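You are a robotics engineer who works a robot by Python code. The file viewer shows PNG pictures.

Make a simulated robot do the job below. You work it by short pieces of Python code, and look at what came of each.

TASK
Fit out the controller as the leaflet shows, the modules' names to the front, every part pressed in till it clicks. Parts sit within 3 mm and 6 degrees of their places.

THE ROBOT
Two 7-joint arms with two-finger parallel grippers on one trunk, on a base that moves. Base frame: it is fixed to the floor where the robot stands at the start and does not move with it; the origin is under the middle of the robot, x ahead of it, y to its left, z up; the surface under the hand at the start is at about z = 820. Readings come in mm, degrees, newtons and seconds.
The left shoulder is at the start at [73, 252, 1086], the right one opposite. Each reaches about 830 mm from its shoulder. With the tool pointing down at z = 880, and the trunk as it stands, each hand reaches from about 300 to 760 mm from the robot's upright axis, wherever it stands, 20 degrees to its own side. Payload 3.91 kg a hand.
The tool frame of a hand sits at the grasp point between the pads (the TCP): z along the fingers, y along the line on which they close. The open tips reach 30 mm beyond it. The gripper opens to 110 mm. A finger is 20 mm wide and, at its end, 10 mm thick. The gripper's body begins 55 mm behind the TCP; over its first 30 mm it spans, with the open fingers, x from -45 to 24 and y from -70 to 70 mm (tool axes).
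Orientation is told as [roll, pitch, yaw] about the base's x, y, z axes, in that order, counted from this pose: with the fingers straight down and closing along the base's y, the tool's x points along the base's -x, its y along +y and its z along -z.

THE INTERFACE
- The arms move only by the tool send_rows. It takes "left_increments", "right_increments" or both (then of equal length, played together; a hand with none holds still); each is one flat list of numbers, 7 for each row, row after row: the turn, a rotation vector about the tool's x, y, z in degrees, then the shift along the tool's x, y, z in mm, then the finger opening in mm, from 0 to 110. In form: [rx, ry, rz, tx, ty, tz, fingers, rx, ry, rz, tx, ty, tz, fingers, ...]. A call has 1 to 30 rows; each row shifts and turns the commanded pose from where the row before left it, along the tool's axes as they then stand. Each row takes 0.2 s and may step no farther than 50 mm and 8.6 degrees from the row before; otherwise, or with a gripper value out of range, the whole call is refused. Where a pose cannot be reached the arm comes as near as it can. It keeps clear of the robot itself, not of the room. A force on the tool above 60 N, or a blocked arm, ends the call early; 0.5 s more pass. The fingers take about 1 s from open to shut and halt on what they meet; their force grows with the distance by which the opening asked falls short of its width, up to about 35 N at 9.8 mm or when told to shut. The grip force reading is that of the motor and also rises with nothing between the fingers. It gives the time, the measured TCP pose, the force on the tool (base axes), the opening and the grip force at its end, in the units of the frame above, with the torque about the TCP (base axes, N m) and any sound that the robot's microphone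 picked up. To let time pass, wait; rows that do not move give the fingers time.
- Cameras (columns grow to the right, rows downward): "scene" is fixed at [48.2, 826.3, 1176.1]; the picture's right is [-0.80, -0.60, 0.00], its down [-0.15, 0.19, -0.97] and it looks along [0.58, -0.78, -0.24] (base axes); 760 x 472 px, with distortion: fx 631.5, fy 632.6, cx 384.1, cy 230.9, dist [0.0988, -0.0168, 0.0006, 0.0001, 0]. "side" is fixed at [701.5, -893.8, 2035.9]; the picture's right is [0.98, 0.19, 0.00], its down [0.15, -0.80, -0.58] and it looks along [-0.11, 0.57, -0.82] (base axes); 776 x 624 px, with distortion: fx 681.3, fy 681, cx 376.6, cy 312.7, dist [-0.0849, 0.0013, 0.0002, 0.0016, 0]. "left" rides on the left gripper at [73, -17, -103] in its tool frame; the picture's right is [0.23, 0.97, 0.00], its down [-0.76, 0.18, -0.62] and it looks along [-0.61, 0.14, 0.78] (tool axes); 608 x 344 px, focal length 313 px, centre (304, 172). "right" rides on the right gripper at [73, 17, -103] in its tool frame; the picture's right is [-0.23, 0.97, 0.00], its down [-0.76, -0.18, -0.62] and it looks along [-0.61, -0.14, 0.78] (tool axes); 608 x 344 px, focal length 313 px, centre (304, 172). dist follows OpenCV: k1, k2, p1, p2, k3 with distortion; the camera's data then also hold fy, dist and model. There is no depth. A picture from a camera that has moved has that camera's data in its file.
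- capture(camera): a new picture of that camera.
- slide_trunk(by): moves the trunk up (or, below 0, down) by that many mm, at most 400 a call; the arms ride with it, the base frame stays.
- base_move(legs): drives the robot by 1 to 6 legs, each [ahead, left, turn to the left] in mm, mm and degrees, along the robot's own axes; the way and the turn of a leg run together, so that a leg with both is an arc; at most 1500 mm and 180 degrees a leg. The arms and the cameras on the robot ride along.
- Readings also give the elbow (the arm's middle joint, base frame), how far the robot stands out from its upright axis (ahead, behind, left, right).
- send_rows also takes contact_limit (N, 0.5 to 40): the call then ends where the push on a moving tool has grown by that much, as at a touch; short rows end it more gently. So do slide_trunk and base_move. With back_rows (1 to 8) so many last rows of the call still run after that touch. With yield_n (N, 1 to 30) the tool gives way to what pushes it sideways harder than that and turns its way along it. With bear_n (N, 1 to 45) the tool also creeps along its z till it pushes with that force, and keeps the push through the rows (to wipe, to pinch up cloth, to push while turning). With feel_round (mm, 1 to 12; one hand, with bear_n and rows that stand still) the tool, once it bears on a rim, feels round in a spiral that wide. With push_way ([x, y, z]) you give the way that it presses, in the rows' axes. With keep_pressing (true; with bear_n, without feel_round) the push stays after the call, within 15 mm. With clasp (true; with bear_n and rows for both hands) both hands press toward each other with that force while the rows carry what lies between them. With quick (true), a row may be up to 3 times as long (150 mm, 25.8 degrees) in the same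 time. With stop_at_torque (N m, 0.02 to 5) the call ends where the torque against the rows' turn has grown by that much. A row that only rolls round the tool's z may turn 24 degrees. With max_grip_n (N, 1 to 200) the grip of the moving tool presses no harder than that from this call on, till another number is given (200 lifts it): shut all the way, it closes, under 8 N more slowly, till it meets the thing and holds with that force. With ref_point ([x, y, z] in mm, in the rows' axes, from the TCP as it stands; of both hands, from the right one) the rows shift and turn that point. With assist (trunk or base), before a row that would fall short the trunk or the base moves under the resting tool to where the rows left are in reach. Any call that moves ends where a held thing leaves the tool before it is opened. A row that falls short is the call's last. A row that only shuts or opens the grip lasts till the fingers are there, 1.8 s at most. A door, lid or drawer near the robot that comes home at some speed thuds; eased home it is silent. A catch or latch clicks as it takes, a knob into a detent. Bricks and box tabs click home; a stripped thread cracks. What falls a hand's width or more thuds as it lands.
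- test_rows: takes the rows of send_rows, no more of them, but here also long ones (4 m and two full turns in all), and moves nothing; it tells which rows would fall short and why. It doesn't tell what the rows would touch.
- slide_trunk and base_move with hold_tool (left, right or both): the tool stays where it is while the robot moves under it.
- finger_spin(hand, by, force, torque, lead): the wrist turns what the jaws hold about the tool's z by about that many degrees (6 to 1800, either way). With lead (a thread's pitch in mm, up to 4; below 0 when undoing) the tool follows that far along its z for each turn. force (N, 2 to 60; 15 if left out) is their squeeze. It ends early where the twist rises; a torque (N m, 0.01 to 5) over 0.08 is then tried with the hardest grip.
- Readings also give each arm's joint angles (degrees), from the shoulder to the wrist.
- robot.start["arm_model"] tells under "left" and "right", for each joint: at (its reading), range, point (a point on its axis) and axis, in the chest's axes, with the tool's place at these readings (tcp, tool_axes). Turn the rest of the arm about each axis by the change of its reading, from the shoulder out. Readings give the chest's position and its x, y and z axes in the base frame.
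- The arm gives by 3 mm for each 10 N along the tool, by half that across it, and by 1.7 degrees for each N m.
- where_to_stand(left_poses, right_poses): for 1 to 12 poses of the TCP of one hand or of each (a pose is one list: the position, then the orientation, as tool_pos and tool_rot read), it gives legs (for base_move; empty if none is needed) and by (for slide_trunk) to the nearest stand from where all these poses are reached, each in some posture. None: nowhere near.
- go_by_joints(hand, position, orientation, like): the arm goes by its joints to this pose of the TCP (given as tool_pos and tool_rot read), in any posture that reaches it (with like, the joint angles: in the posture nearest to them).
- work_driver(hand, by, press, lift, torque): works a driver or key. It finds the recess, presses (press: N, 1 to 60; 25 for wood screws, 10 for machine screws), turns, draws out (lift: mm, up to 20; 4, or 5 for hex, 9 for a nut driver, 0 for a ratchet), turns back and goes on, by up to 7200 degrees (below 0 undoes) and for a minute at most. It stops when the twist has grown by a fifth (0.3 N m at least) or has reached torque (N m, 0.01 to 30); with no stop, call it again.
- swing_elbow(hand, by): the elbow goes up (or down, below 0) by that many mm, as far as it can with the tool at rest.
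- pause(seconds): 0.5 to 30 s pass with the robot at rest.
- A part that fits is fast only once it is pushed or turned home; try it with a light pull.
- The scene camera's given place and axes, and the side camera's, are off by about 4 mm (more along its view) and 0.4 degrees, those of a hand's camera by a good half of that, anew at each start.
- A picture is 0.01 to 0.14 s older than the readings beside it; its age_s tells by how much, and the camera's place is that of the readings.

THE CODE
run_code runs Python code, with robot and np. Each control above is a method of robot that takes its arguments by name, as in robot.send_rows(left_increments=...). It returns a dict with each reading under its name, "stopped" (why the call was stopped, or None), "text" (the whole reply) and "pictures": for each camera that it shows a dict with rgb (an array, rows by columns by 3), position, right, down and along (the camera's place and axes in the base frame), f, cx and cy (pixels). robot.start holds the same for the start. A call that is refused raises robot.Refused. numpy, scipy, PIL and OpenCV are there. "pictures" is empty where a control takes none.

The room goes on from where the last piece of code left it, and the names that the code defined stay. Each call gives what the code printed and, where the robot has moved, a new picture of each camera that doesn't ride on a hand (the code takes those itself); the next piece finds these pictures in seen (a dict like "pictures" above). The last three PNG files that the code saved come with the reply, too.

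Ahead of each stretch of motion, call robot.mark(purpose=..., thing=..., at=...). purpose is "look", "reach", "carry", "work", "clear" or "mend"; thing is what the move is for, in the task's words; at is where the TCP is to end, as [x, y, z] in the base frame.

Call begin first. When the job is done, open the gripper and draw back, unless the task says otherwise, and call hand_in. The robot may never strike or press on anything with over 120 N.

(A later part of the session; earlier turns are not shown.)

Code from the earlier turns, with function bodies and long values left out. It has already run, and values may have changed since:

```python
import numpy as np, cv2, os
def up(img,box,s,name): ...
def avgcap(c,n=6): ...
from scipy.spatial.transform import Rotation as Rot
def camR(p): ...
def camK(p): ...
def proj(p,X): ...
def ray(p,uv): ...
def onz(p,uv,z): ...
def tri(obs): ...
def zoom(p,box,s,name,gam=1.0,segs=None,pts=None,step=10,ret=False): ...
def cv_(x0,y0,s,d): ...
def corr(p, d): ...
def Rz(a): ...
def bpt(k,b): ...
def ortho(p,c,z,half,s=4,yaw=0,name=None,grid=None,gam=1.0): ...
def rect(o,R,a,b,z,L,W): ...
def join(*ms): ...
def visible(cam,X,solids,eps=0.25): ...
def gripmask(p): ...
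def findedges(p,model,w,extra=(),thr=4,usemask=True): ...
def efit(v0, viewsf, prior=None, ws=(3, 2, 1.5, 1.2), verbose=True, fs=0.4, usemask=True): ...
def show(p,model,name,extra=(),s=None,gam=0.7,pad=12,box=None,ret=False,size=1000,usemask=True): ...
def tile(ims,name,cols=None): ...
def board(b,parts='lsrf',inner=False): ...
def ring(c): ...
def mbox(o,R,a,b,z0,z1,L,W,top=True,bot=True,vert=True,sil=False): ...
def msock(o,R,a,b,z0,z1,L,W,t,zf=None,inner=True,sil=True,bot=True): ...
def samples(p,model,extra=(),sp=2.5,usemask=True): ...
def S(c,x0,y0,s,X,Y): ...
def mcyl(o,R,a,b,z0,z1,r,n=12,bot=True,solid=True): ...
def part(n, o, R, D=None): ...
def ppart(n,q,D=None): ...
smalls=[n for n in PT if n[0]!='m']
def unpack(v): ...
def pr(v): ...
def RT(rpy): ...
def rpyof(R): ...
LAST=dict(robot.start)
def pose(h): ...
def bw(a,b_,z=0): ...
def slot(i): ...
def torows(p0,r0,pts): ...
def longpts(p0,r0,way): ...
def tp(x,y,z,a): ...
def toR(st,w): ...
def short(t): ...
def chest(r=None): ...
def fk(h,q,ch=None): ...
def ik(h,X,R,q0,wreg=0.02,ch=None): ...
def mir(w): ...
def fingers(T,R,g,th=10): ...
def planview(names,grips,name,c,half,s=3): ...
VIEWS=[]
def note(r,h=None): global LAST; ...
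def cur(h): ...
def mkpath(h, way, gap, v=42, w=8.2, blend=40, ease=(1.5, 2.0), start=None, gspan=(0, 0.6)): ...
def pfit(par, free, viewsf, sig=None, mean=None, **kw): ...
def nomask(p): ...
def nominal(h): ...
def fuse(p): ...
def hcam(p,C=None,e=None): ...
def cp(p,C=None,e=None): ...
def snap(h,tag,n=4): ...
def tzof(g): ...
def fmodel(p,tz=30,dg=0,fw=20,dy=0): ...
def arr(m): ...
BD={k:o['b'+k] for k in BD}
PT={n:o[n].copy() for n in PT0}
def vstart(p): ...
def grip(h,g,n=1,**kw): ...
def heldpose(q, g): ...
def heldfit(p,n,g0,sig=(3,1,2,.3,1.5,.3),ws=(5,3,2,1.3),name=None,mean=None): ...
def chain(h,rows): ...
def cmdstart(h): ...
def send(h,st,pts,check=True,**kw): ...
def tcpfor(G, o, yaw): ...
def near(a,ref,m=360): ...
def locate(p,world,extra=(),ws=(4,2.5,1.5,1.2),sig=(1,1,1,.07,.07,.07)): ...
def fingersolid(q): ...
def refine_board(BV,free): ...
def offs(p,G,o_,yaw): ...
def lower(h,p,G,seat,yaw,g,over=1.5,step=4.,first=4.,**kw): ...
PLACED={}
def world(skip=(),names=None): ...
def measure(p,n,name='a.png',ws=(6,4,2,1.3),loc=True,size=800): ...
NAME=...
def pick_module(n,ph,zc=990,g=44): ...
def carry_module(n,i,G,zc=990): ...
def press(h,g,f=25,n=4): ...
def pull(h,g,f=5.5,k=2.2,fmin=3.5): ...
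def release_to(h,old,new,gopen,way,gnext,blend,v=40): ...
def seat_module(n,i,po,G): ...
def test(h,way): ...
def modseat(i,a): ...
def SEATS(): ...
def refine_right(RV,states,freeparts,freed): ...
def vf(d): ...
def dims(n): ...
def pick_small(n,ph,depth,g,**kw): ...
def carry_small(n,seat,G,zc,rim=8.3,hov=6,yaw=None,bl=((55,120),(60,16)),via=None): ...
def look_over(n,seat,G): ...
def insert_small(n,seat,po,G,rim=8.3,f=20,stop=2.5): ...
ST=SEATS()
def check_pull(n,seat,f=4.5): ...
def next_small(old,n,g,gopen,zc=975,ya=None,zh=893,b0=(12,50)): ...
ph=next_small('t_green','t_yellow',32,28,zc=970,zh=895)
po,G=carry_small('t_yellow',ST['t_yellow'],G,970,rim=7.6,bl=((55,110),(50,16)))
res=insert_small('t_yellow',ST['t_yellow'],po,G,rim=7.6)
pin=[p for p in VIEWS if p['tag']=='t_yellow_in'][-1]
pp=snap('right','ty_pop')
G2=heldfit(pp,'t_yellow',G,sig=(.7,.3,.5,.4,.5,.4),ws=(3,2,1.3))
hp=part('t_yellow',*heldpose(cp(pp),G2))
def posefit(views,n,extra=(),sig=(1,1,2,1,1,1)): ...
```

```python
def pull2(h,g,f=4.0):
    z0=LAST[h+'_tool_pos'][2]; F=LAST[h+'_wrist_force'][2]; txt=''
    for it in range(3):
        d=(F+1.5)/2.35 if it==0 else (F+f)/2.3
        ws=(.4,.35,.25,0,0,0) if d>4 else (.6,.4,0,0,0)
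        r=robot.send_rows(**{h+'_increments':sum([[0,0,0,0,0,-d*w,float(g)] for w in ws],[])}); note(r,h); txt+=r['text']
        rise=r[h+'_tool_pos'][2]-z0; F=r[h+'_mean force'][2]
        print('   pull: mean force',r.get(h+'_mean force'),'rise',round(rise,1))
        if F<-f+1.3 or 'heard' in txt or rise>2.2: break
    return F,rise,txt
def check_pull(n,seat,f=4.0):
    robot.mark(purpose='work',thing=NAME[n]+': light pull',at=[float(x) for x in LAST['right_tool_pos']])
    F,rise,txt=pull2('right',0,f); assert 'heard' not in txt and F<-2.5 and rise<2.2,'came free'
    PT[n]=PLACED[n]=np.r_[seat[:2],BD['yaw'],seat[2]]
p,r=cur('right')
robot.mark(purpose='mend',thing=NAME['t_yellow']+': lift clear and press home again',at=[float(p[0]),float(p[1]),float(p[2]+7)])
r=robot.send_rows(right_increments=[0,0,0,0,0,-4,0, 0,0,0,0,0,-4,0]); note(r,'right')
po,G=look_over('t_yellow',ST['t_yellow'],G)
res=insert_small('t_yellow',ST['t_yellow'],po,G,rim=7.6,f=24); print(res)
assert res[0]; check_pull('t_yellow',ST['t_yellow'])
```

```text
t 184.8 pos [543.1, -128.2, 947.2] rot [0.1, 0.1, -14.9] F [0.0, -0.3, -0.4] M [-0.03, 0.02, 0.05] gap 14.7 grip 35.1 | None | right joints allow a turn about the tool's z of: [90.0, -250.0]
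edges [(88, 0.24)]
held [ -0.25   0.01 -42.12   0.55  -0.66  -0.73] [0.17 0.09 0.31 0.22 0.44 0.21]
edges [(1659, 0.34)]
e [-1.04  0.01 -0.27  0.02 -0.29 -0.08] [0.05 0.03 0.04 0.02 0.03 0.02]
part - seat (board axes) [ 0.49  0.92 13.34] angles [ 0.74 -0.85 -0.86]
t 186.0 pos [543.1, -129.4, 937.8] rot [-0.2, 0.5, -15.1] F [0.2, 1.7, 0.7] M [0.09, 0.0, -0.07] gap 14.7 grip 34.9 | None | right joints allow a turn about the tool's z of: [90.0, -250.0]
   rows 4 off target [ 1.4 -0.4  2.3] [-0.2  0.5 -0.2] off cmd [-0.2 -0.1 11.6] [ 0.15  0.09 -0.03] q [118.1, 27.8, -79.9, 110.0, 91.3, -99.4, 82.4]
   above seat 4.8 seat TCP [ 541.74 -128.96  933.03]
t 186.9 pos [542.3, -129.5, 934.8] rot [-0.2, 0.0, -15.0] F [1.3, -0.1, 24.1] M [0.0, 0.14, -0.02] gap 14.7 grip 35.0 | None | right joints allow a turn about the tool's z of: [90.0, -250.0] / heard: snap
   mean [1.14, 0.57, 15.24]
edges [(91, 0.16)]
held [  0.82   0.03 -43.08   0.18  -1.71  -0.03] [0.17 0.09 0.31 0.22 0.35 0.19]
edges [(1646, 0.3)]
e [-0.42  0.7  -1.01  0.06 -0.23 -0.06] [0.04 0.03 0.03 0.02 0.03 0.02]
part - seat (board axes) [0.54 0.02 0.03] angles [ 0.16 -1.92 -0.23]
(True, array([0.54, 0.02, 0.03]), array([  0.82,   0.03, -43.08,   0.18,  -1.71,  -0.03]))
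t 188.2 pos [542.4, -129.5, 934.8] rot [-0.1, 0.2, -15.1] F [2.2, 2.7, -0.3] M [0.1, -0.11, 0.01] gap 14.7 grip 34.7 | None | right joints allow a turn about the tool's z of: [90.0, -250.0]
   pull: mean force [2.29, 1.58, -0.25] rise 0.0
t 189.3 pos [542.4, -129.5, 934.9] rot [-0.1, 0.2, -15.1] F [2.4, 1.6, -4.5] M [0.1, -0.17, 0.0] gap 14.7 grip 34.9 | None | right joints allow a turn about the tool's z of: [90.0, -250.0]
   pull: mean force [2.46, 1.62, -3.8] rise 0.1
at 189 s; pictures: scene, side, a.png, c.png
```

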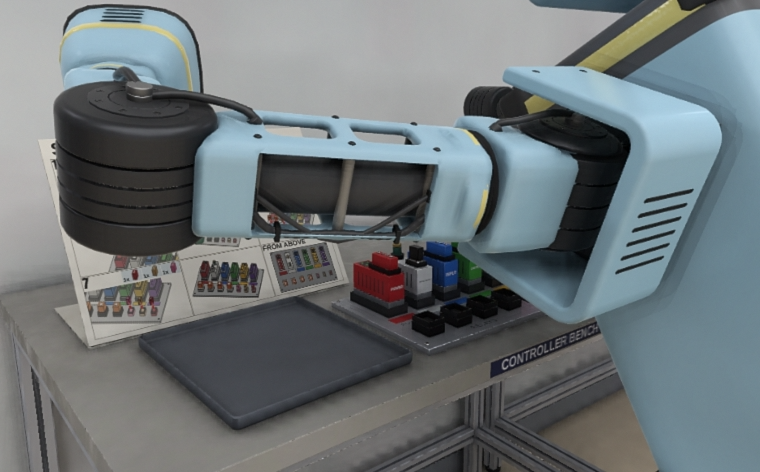

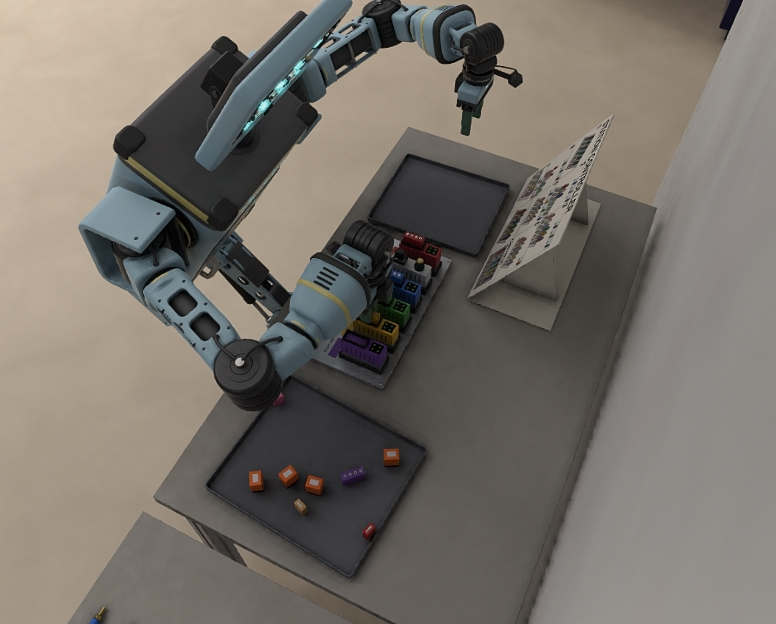

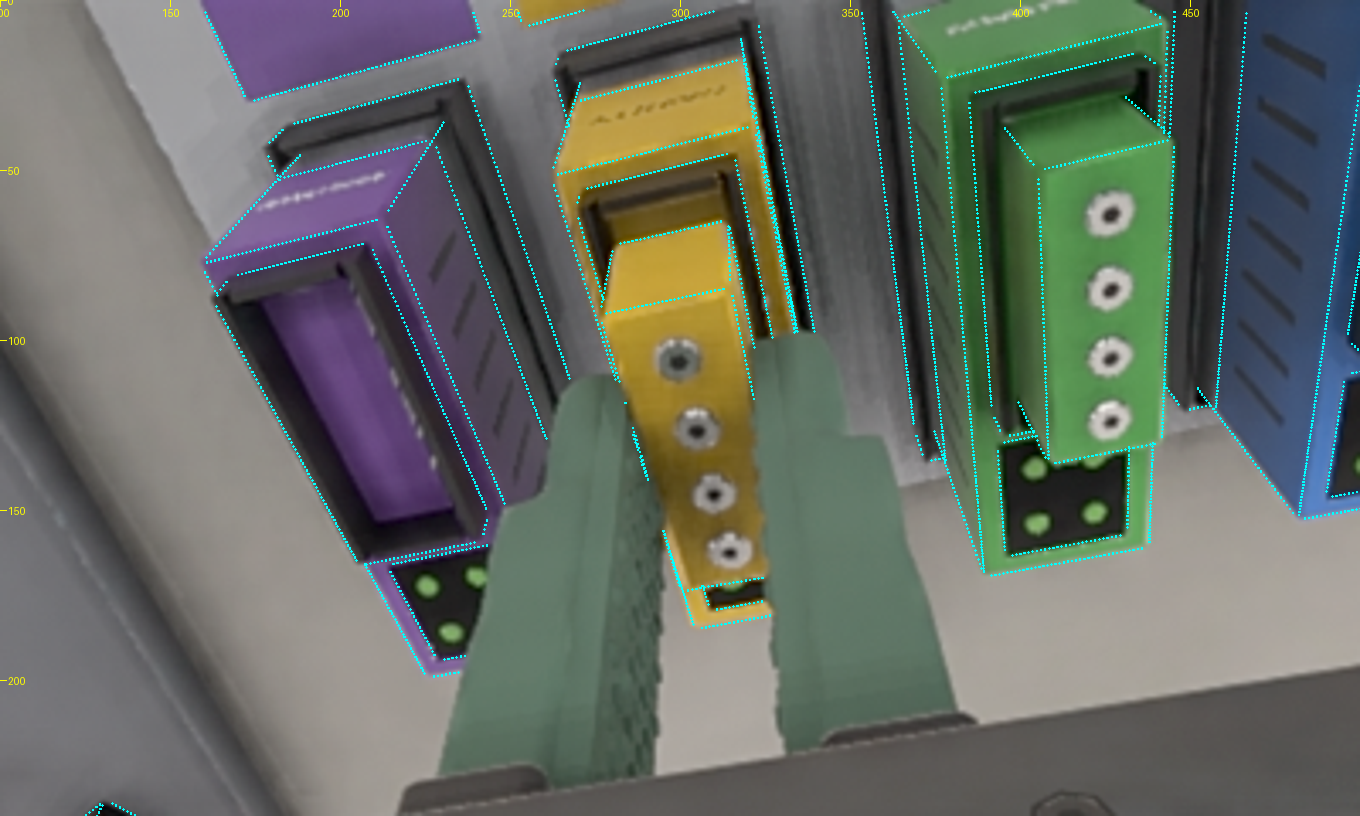

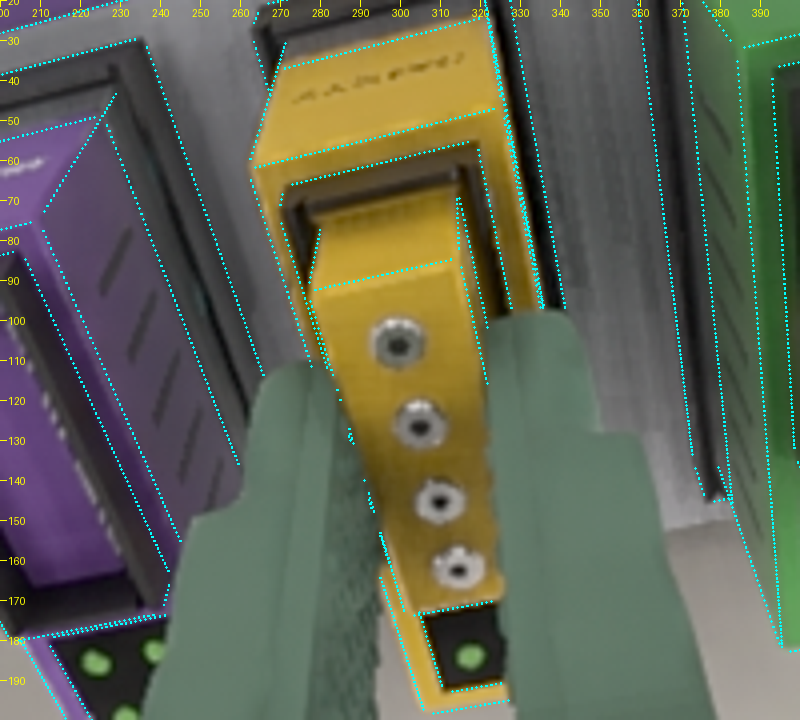

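```python
ph=next_small('t_yellow','t_purple',32,28,zc=970,zh=895)
```

```text
t 190.5 pos [542.5, -129.6, 934.9] rot [-0.1, 0.2, -15.1] F [0.3, -0.3, 0.5] M [0.05, 0.03, 0.02] gap 27.6 grip 0.1 | None | right joints allow a turn about the tool's z of: [90.0, -250.0]
t 193.4 pos [573.9, -441.2, 894.6] rot [0.0, 0.1, 31.2] F [-0.1, 0.1, 0.5] M [0.02, 0.02, 0.02] gap 32.0 grip 0.0 | None | right joints allow a turn about the tool's z of: [180.0, -150.0]
   rows 12 off target [ 0.1  0.6 -0.4] [0.   0.1  0.34] off cmd [ 0.1  0.6 -0.4] [0.   0.1  0.34] q [115.4, 56.0, -82.3, 87.3, 86.8, -93.3, -14.8]
edges [(127, 0.3)]
e [-0.7  -0.67  0.01 -0.    0.03 -0.02] [0.18 0.15 0.21 0.06 0.07 0.05]
edges [(123, 0.19)]
t_purple [ 573.73 -442.13   30.95] shift [-0.09 -0.35  0.09]
at 193 s; pictures: scene, side, a.png
```

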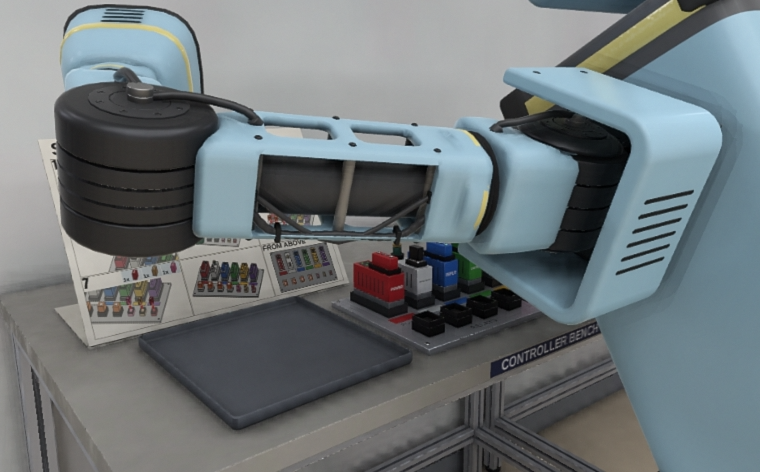

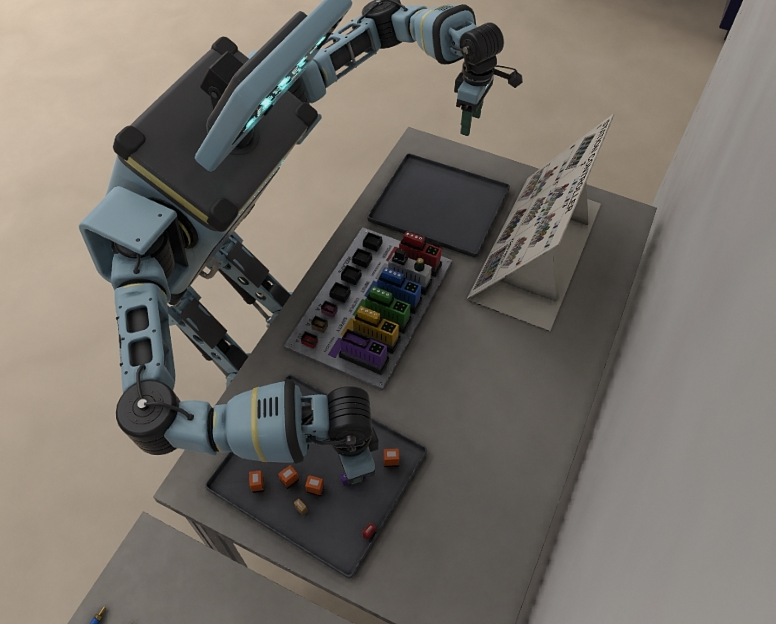

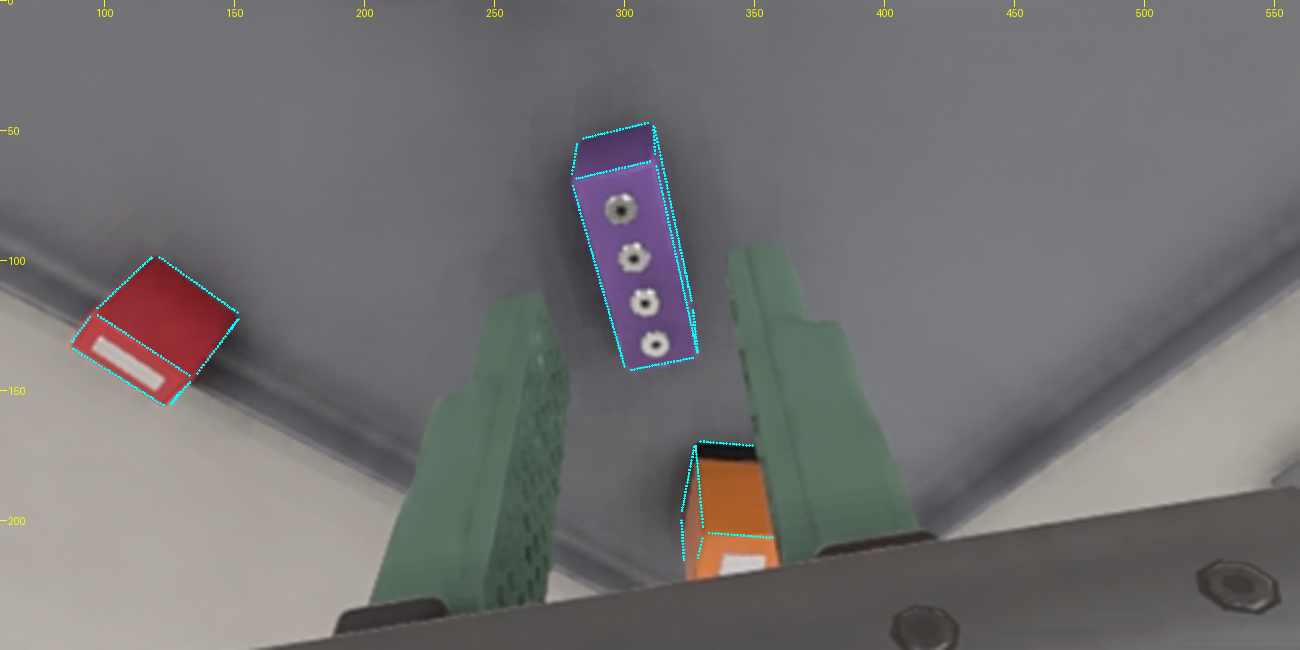

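```python
G=pick_small('t_purple',ph,11,32)
po,G=carry_small('t_purple',ST['t_purple'],G,968,rim=7.6,bl=((55,110),(50,16)))
```

```text
t 194.9 pos [574.8, -443.0, 866.4] rot [0.1, 0.2, 31.1] F [0.4, 0.1, 1.3] M [-0.02, -0.01, 0.0] gap 32.0 grip 0.1 | None | right joints allow a turn about the tool's z of: [180.0, -150.0]
   rows 5 off target [ 1.1 -0.9  1.2] [0.1  0.2  0.15] off cmd [ 0.2 -0.8  1.1] [0.14 0.34 0.39] q [112.4, 55.8, -82.7, 86.7, 85.2, -90.3, -15.2]
t 195.4 pos [574.9, -443.0, 866.5] rot [0.1, 0.2, 31.1] F [-0.4, 0.1, 0.2] M [-0.02, 0.0, -0.03] gap 14.6 grip 34.9 | None | right joints allow a turn about the tool's z of: [180.0, -150.0]
edges [(99, 0.19)]
held [  0.72  -0.14 -43.16   0.1   -0.77   0.3 ] [0.28 0.14 0.47 0.34 0.33 0.2 ]
   grip depth 9.7
t 198.5 pos [527.1, -182.7, 946.7] rot [0.0, 0.1, -15.7] F [0.3, -0.7, 0.0] M [-0.04, -0.03, 0.03] gap 14.5 grip 34.6 | None | right joints allow a turn about the tool's z of: [90.0, -250.0]
   rows 12 off target [ 0.7 -0.  -1. ] [ 0.    0.1  -0.49] off cmd [ 0.7 -0.  -1. ] [ 0.    0.1  -0.49] q [120.4, 37.5, -81.2, 114.8, 93.6, -98.0, 78.3]
edges [(82, 0.25)]
held [  0.59   0.17 -43.02  -0.31  -0.3    0.7 ] [0.17 0.09 0.34 0.28 0.49 0.22]
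edges [(1307, 0.34)]
e [-0.39  0.36 -1.01 -0.01 -0.23  0.09] [0.06 0.03 0.05 0.02 0.04 0.02]
part - seat (board axes) [-0.69  0.54 11.5 ] angles [-0.27 -0.5   0.06]
at 198 s; pictures: scene, side, b.png, a.png
```

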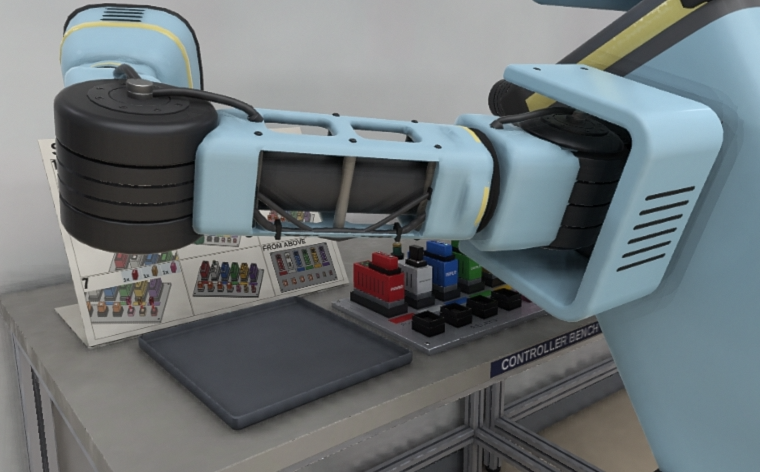

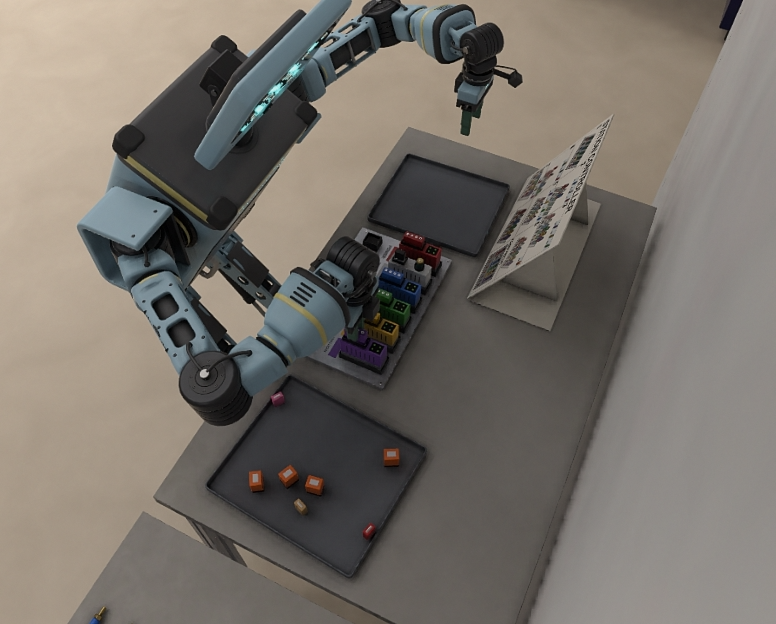

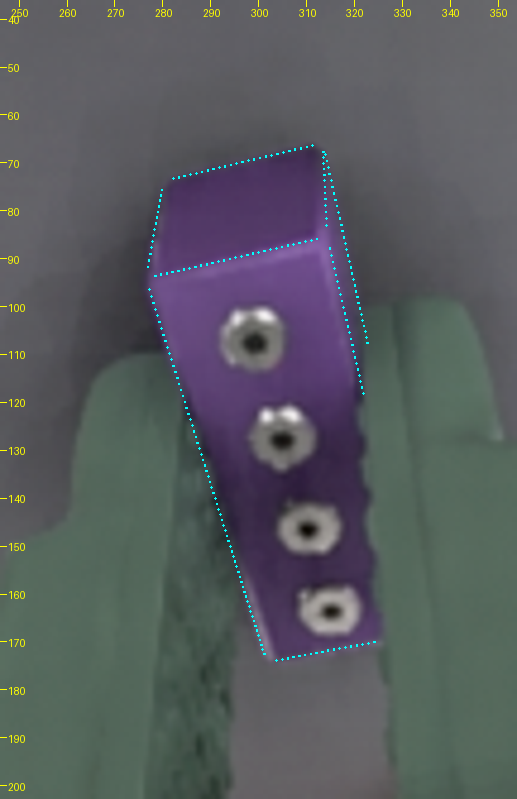

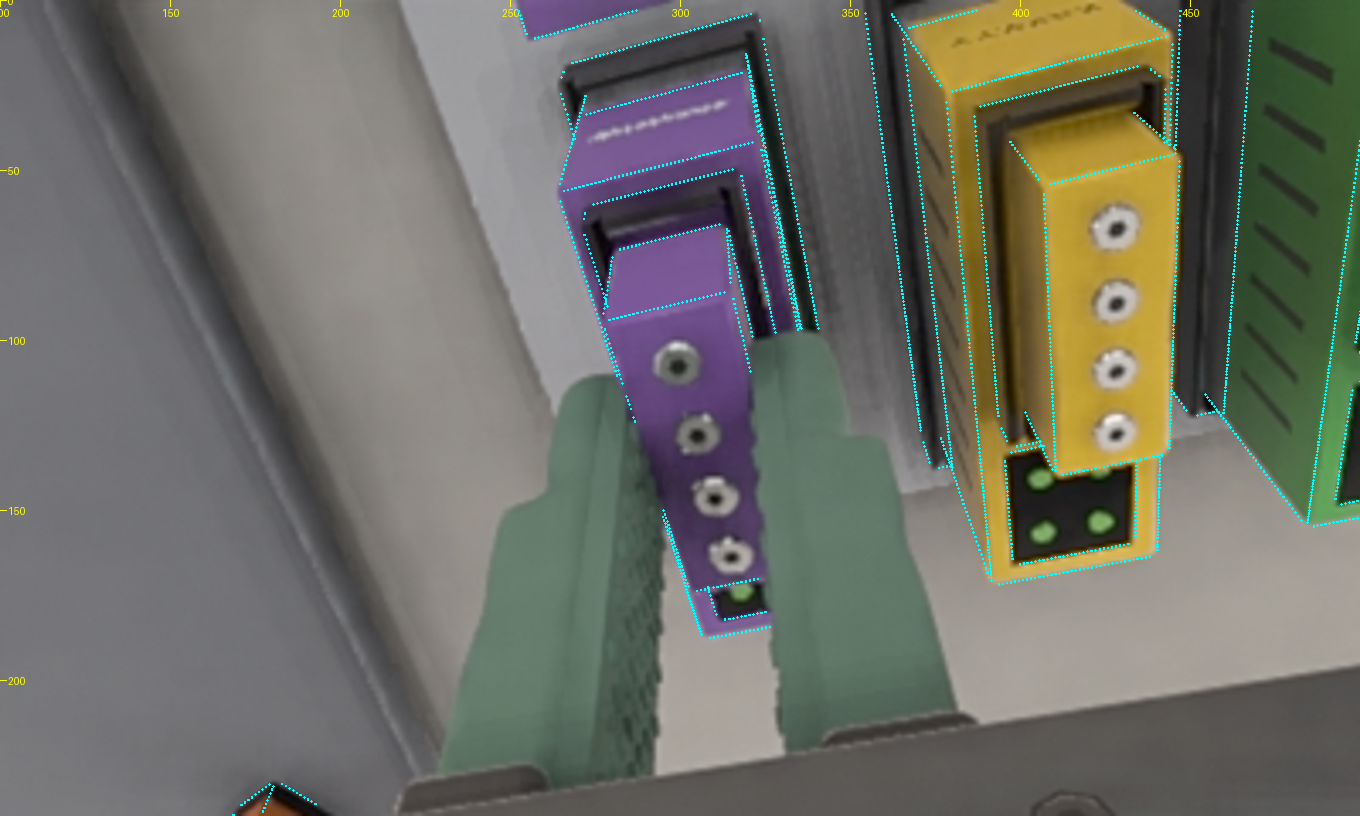

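```python
def clearance(n,g,th=10):
    # least distance between the fingers' footprints and the other loose parts
    def outline(o,a,L,W,cb=0):
        c=rect(np.r_[o[:2],0],Rz(a),0,cb,0,L,W)[:,:2]; return np.concatenate([np.linspace(c[i],c[(i+1)%4],20) for i in range(4)])
    F=np.concatenate([outline(PT[n],PT[n][2],20,th,s_*(g+th)/2) for s_ in(1,-1)]); out={}
    for k in smalls:
        if k!=n and k not in PLACED:
            O=outline(PT[k],PT[k][2],*dims(k)[:2]); d=np.linalg.norm(F[:,None]-O[None],axis=2).min()
            if d<20: out[k]=round(d,1)
    return out
for n in ('y_A','y_B','y_C','y_D'): print(n,clearance(n,37))
res=insert_small('t_purple',ST['t_purple'],po,G,rim=7.6); print(res)
assert res[0]; check_pull('t_purple',ST['t_purple'])
ph=next_small('t_purple','y_A',38,28,zc=966,zh=900)
```

```text
y_A {}
y_B {'u_tan': np.float64(8.6)}
y_C {'y_B': np.float64(8.7), 'u_tan': np.float64(19.2)}
y_D {'y_C': np.float64(13.4)}
t 199.6 pos [527.4, -182.2, 939.2] rot [0.0, 0.0, -14.8] F [-0.6, -1.5, 3.0] M [-0.04, -0.02, 0.0] gap 14.5 grip 35.6 | None | right joints allow a turn about the tool's z of: [90.0, -250.0]
   rows 4 off target [0.9 0.8 2.8] [0.  0.  0.1] off cmd [0.3 1.2 0.5] [ 0.05 -0.21 -0.23] q [119.7, 37.5, -81.5, 114.7, 92.7, -97.6, 77.3]
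   above seat 5.3 seat TCP [ 526.48 -183.02  933.93]
t 200.6 pos [527.4, -182.6, 933.6] rot [-0.1, 0.1, -14.7] F [-2.7, -2.8, 20.1] M [-0.09, 0.35, 0.03] gap 14.5 grip 35.5 | None | right joints allow a turn about the tool's z of: [90.0, -250.0] / heard: snap
   mean [-1.46, -1.39, 10.19]
edges [(85, 0.17)]
held [  1.12  -0.1  -42.66  -0.04   0.41   0.01] [0.24 0.09 0.37 0.24 0.31 0.19]
edges [(1283, 0.38)]
e [ 0.22 -0.   -0.12 -0.03 -0.16 -0.  ] [0.05 0.03 0.05 0.02 0.04 0.02]
part - seat (board axes) [ 0.47 -0.14 -0.02] angles [-0.15  0.32  0.21]
(True, array([ 0.47, -0.14, -0.02]), array([  1.12,  -0.1 , -42.66,  -0.04,   0.41,   0.01]))
t 201.9 pos [527.5, -182.6, 933.7] rot [-0.1, 0.2, -14.7] F [-2.3, -1.7, 0.0] M [-0.04, 0.12, 0.02] gap 14.5 grip 35.0 | None | right joints allow a turn about the tool's z of: [90.0, -250.0]
   pull: mean force [-2.06, -1.24, 0.26] rise 0.1
t 203.0 pos [527.8, -183.3, 937.4] rot [-0.1, 0.2, -14.9] F [-2.9, -1.9, -1.4] M [-0.04, 0.1, -0.05] gap 14.5 grip 35.6 | None | right joints allow a turn about the tool's z of: [90.0, -250.0] / heard: pop
   pull: mean force [-1.62, -1.54, -1.21] rise 3.8
Traceback (most recent call last):
  File "code74", line 14, in <module>
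    assert res[0]; check_pull('t_purple',ST['t_purple'])
                   ~~~~~~~~~~^^^^^^^^^^^^^^^^^^^^^^^^^^^
  File "code71", line 14, in check_pull
    F,rise,txt=pull2('right',0,f); assert 'heard' not in txt and F<-2.5 and rise<2.2,'came free'
                                          ^^^^^^^^^^^^^^^^^^^^^^^^^^^^^^^^^^^^^^^^^^
AssertionError: came free
at 203 s; pictures: scene, side, c.png
```

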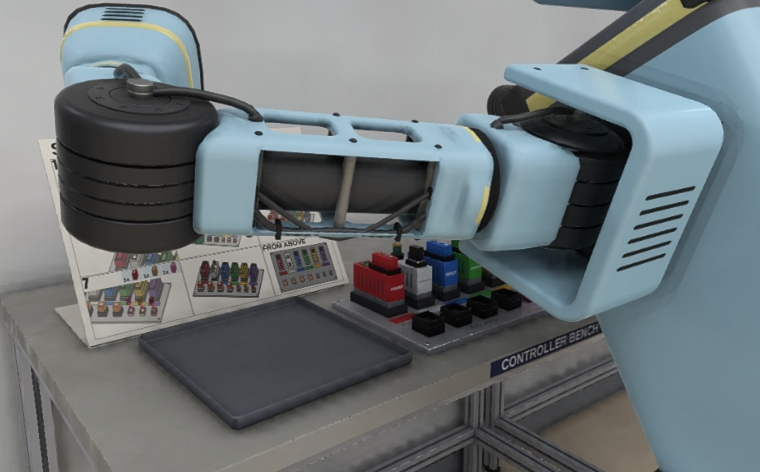

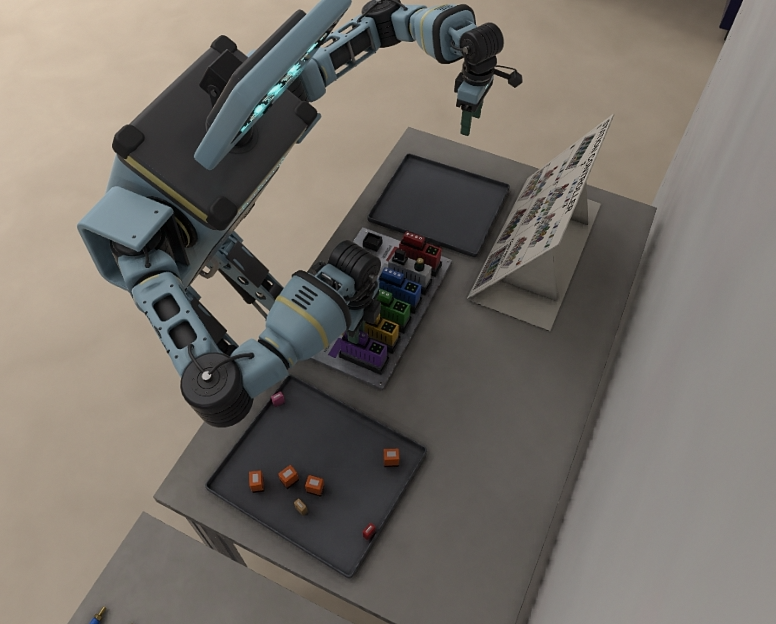

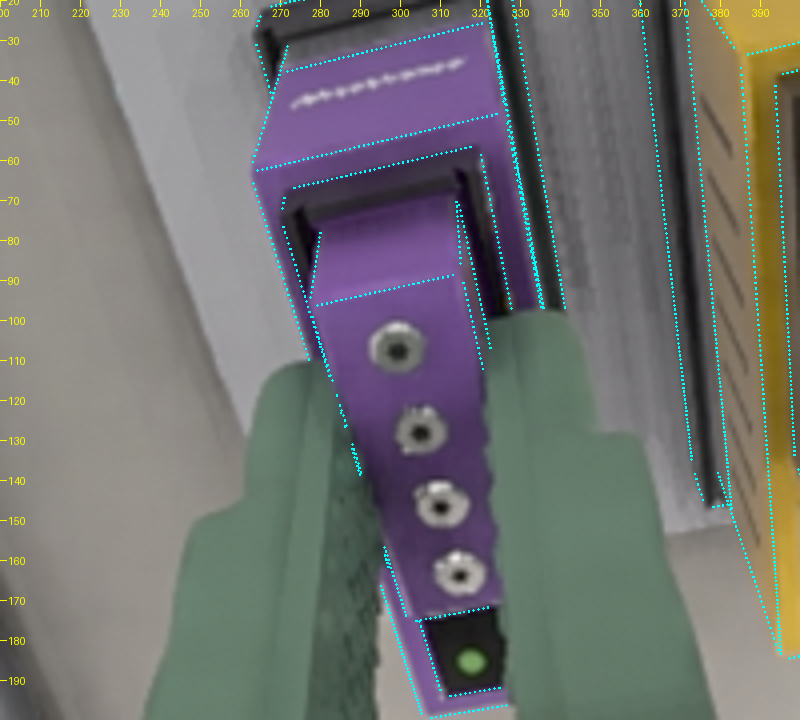

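```python
print(LAST['chest position'],LAST['trunk travel left (down, up)'])
p,r=cur('right')
robot.mark(purpose='mend',thing=NAME['t_purple']+': lift clear and press home again',at=[float(p[0]),float(p[1]),float(p[2]+7)])
r=robot.send_rows(right_increments=[0,0,0,0,0,-3.5,0, 0,0,0,0,0,-3.5,0]); note(r,'right')
po,G=look_over('t_purple',ST['t_purple'],G)
posefit([po],'m_purple',part('t_purple',*heldpose(cp(po),G))[1])
res=insert_small('t_purple',ST['t_purple'],po,G,rim=7.6,f=26); print(res); print(LAST['chest position'],LAST['trunk travel left (down, up)'])
```

```text
[181.3, 54.2, 1097.5] [-352.0, 162.0]
t 203.7 pos [528.2, -182.1, 943.3] rot [0.1, 0.0, -14.7] F [-0.5, -0.2, -0.3] M [0.01, -0.04, 0.01] gap 14.5 grip 34.9 | None | right joints allow a turn about the tool's z of: [90.0, -250.0]
edges [(90, 0.21)]
held [  0.52   0.28 -42.9   -0.39   0.     0.97] [0.18 0.09 0.34 0.25 0.5  0.2 ]
edges [(1319, 0.36)]
e [-0.3   0.33  0.18  0.   -0.18 -0.01] [0.05 0.03 0.05 0.02 0.04 0.02]
part - seat (board axes) [1.01 1.81 9.29] angles [-0.3  -0.23  1.12]
m_purple [-1.97  0.3   1.18 -0.4   1.32  0.16] [0.2  0.07 0.26 0.08 0.15 0.09]
t 205.0 pos [526.6, -182.5, 935.9] rot [-0.1, 0.2, -14.9] F [1.6, 2.0, 0.9] M [0.1, -0.08, -0.03] gap 14.5 grip 34.6 | None | right joints allow a turn about the tool's z of: [90.0, -250.0]
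   rows 4 off target [ 0.1  0.6 -0.4] [-0.1  0.2  0. ] off cmd [0.8 2.4 4. ] [ 0.04 -0.23 -0.17] q [119.0, 37.7, -81.2, 114.9, 92.3, -97.7, 77.4]
   above seat 2.1 seat TCP [ 526.53 -183.14  933.81]
t 206.1 pos [526.2, -183.5, 934.2] rot [0.0, 0.1, -14.7] F [2.2, 1.2, 26.4] M [0.07, 0.19, 0.02] gap 14.5 grip 34.5 | None | right joints allow a turn about the tool's z of: [90.0, -250.0] / heard: snap
   mean [2.18, 0.96, 16.61]
edges [(80, 0.23)]
held [  1.05  -0.06 -42.62   0.01   0.52  -0.1 ] [0.26 0.09 0.38 0.24 0.38 0.2 ]
edges [(1263, 0.32)]
e [-0.1   0.54 -0.58 -0.07 -0.18 -0.01] [0.05 0.03 0.05 0.02 0.04 0.02]
part - seat (board axes) [ 0.4  -0.22 -0.05] angles [0.02 0.32 0.  ]
(True, array([ 0.4 , -0.22, -0.05]), array([  1.05,  -0.06, -42.62,   0.01,   0.52,  -0.1 ]))
[180.0, 54.8, 1098.3] [-352.0, 162.0]
at 206 s; pictures: scene, side, a.png, c.png
```

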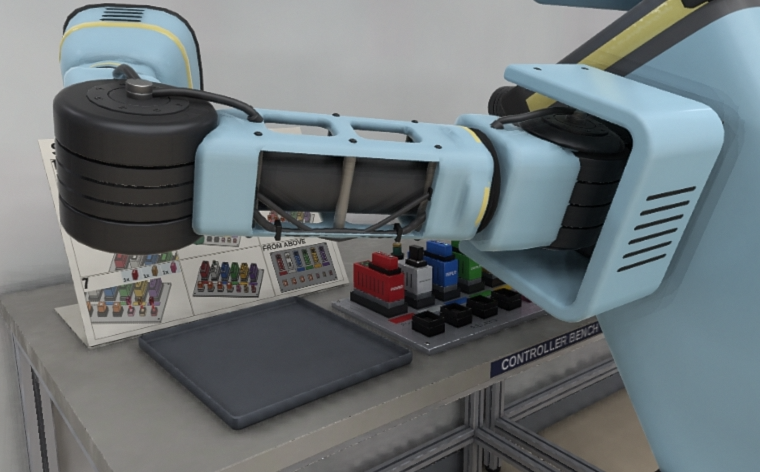

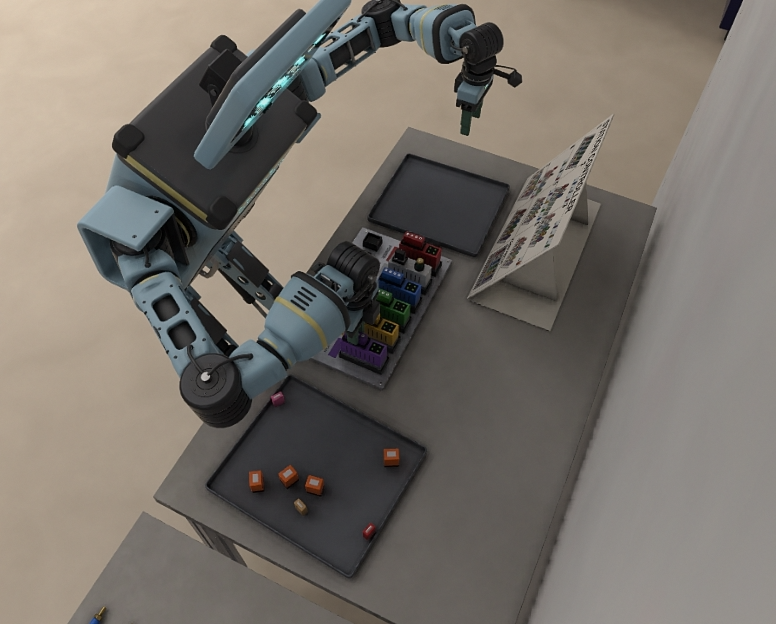

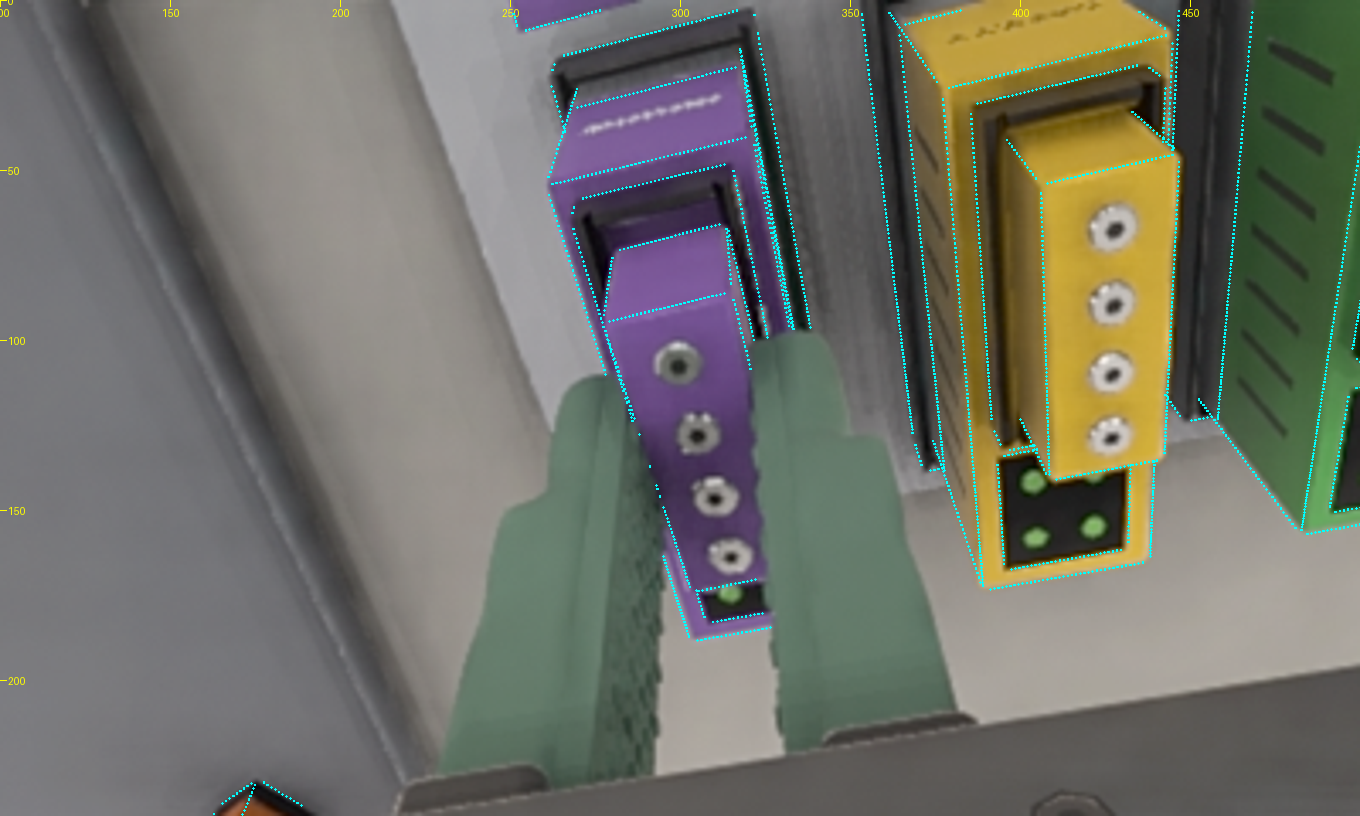

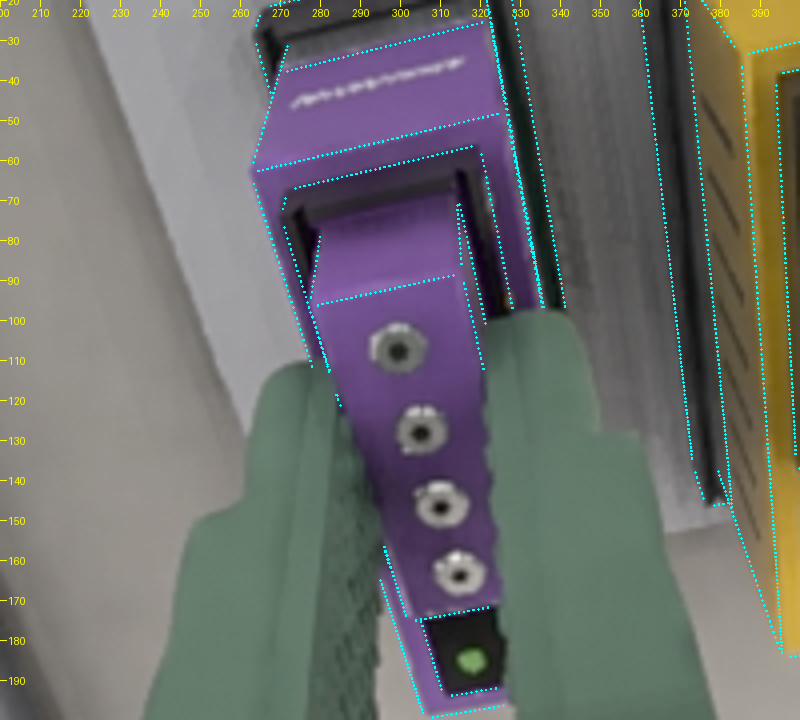

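```python
def pull2(h,g,f=3.2):
    z0=LAST[h+'_tool_pos'][2]; F=LAST[h+'_wrist_force'][2]; txt=''
    for it in range(3):
        d=(F+1.0)/2.35 if it==0 else (F+f)/2.4
        ws=(.4,.35,.25,0,0,0) if d>4 else (.5,.5,0,0,0)
        r=robot.send_rows(**{h+'_increments':sum([[0,0,0,0,0,-d*w,float(g)] for w in ws],[])}); note(r,h); txt+=r['text']
        rise=r[h+'_tool_pos'][2]-z0; F=r[h+'_mean force'][2]
        print('   pull: d',round(d,1),'mean force',r.get(h+'_mean force'),'rise',round(rise,1))
        if F<-f+1.0 or 'heard' in txt or rise>2.2: break
    return F,rise,txt
def check_pull(n,seat,f=3.2):
    robot.mark(purpose='work',thing=NAME[n]+': light pull',at=[float(x) for x in LAST['right_tool_pos']])
    F,rise,txt=pull2('right',0,f); assert 'heard' not in txt and F<-2. and rise<2.2,'came free'
    PT[n]=PLACED[n]=np.r_[seat[:2],BD['yaw'],seat[2]]
check_pull('t_purple',ST['t_purple'])
```

```text
t 207.4 pos [526.5, -183.7, 934.2] rot [0.0, 0.3, -14.8] F [0.2, 3.5, 0.3] M [0.16, -0.1, 0.01] gap 14.5 grip 34.9 | None | right joints allow a turn about the tool's z of: [90.0, -250.0]
   pull: d 11.7 mean force [0.49, 3.31, 0.16] rise 0.0
t 208.5 pos [526.4, -183.9, 934.3] rot [0.1, 0.3, -14.8] F [2.2, 2.2, -2.3] M [0.21, -0.1, 0.02] gap 14.5 grip 34.8 | None | right joints allow a turn about the tool's z of: [90.0, -250.0]
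   pull: d 1.4 mean force [2.3, 1.6, -2.1] rise 0.1
t 209.6 pos [526.4, -183.9, 934.3] rot [0.1, 0.3, -14.8] F [1.9, 2.0, -4.4] M [0.23, -0.14, 0.01] gap 14.5 grip 35.1 | None | right joints allow a turn about the tool's z of: [90.0, -250.0]
   pull: d 0.5 mean force [2.47, 1.85, -4.01] rise 0.1
at 210 s; pictures: scene, side
```

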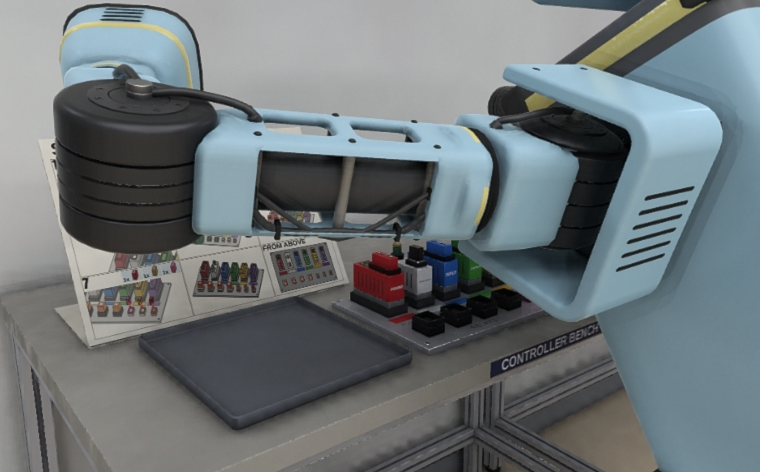

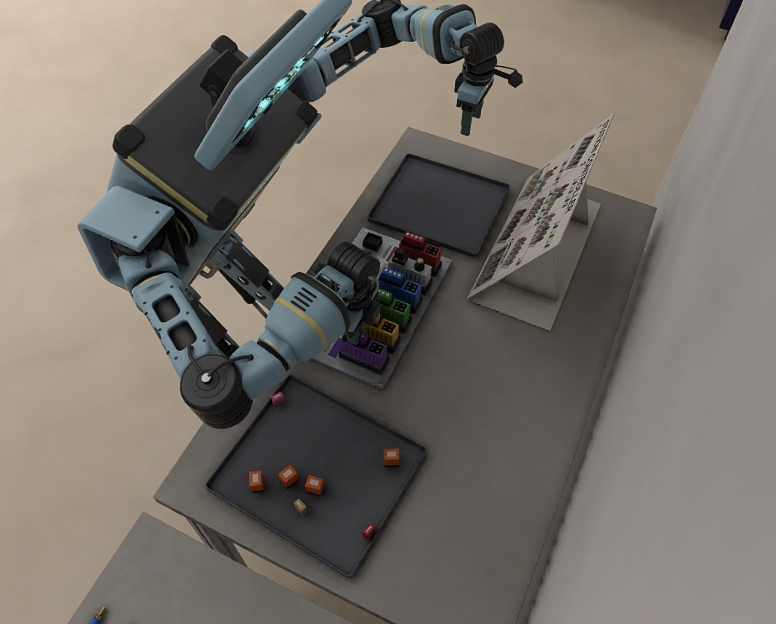

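```python
check_pull.__defaults__=(4.0,)
ph=next_small('t_purple','y_A',38,28,zc=966,zh=900)
zoom(ph,(240,40,380,170),6,'b.png',.6)
```

```text
t 210.6 pos [526.4, -184.0, 934.2] rot [0.1, 0.3, -14.8] F [-0.2, 0.8, -0.3] M [-0.02, -0.01, -0.01] gap 27.8 grip 0.0 | None | right joints allow a turn about the tool's z of: [90.0, -250.0]
t 213.2 pos [637.6, -396.3, 902.6] rot [-0.1, 0.2, 11.8] F [-0.5, -1.2, 0.0] M [0.0, 0.03, -0.01] gap 37.8 grip 0.1 | None | right joints allow a turn about the tool's z of: [160.0, -170.0]
   rows 10 off target [-0.3 -0.7  2.6] [-0.1   0.2  -0.13] off cmd [-0.3 -0.7  2.6] [-0.1   0.2  -0.13] q [115.6, 42.8, -80.9, 75.1, 85.0, -94.8, 5.2]
edges [(110, 0.3)]
e [-0.58  0.7   1.06 -0.01  0.03 -0.  ] [0.26 0.43 0.47 0.07 0.07 0.07]
edges [(113, 0.32)]
y_A [ 637.69 -394.33   13.98] shift [-0.18  1.31  2.05]
at 213 s; pictures: scene, side, a.png, b.png
```

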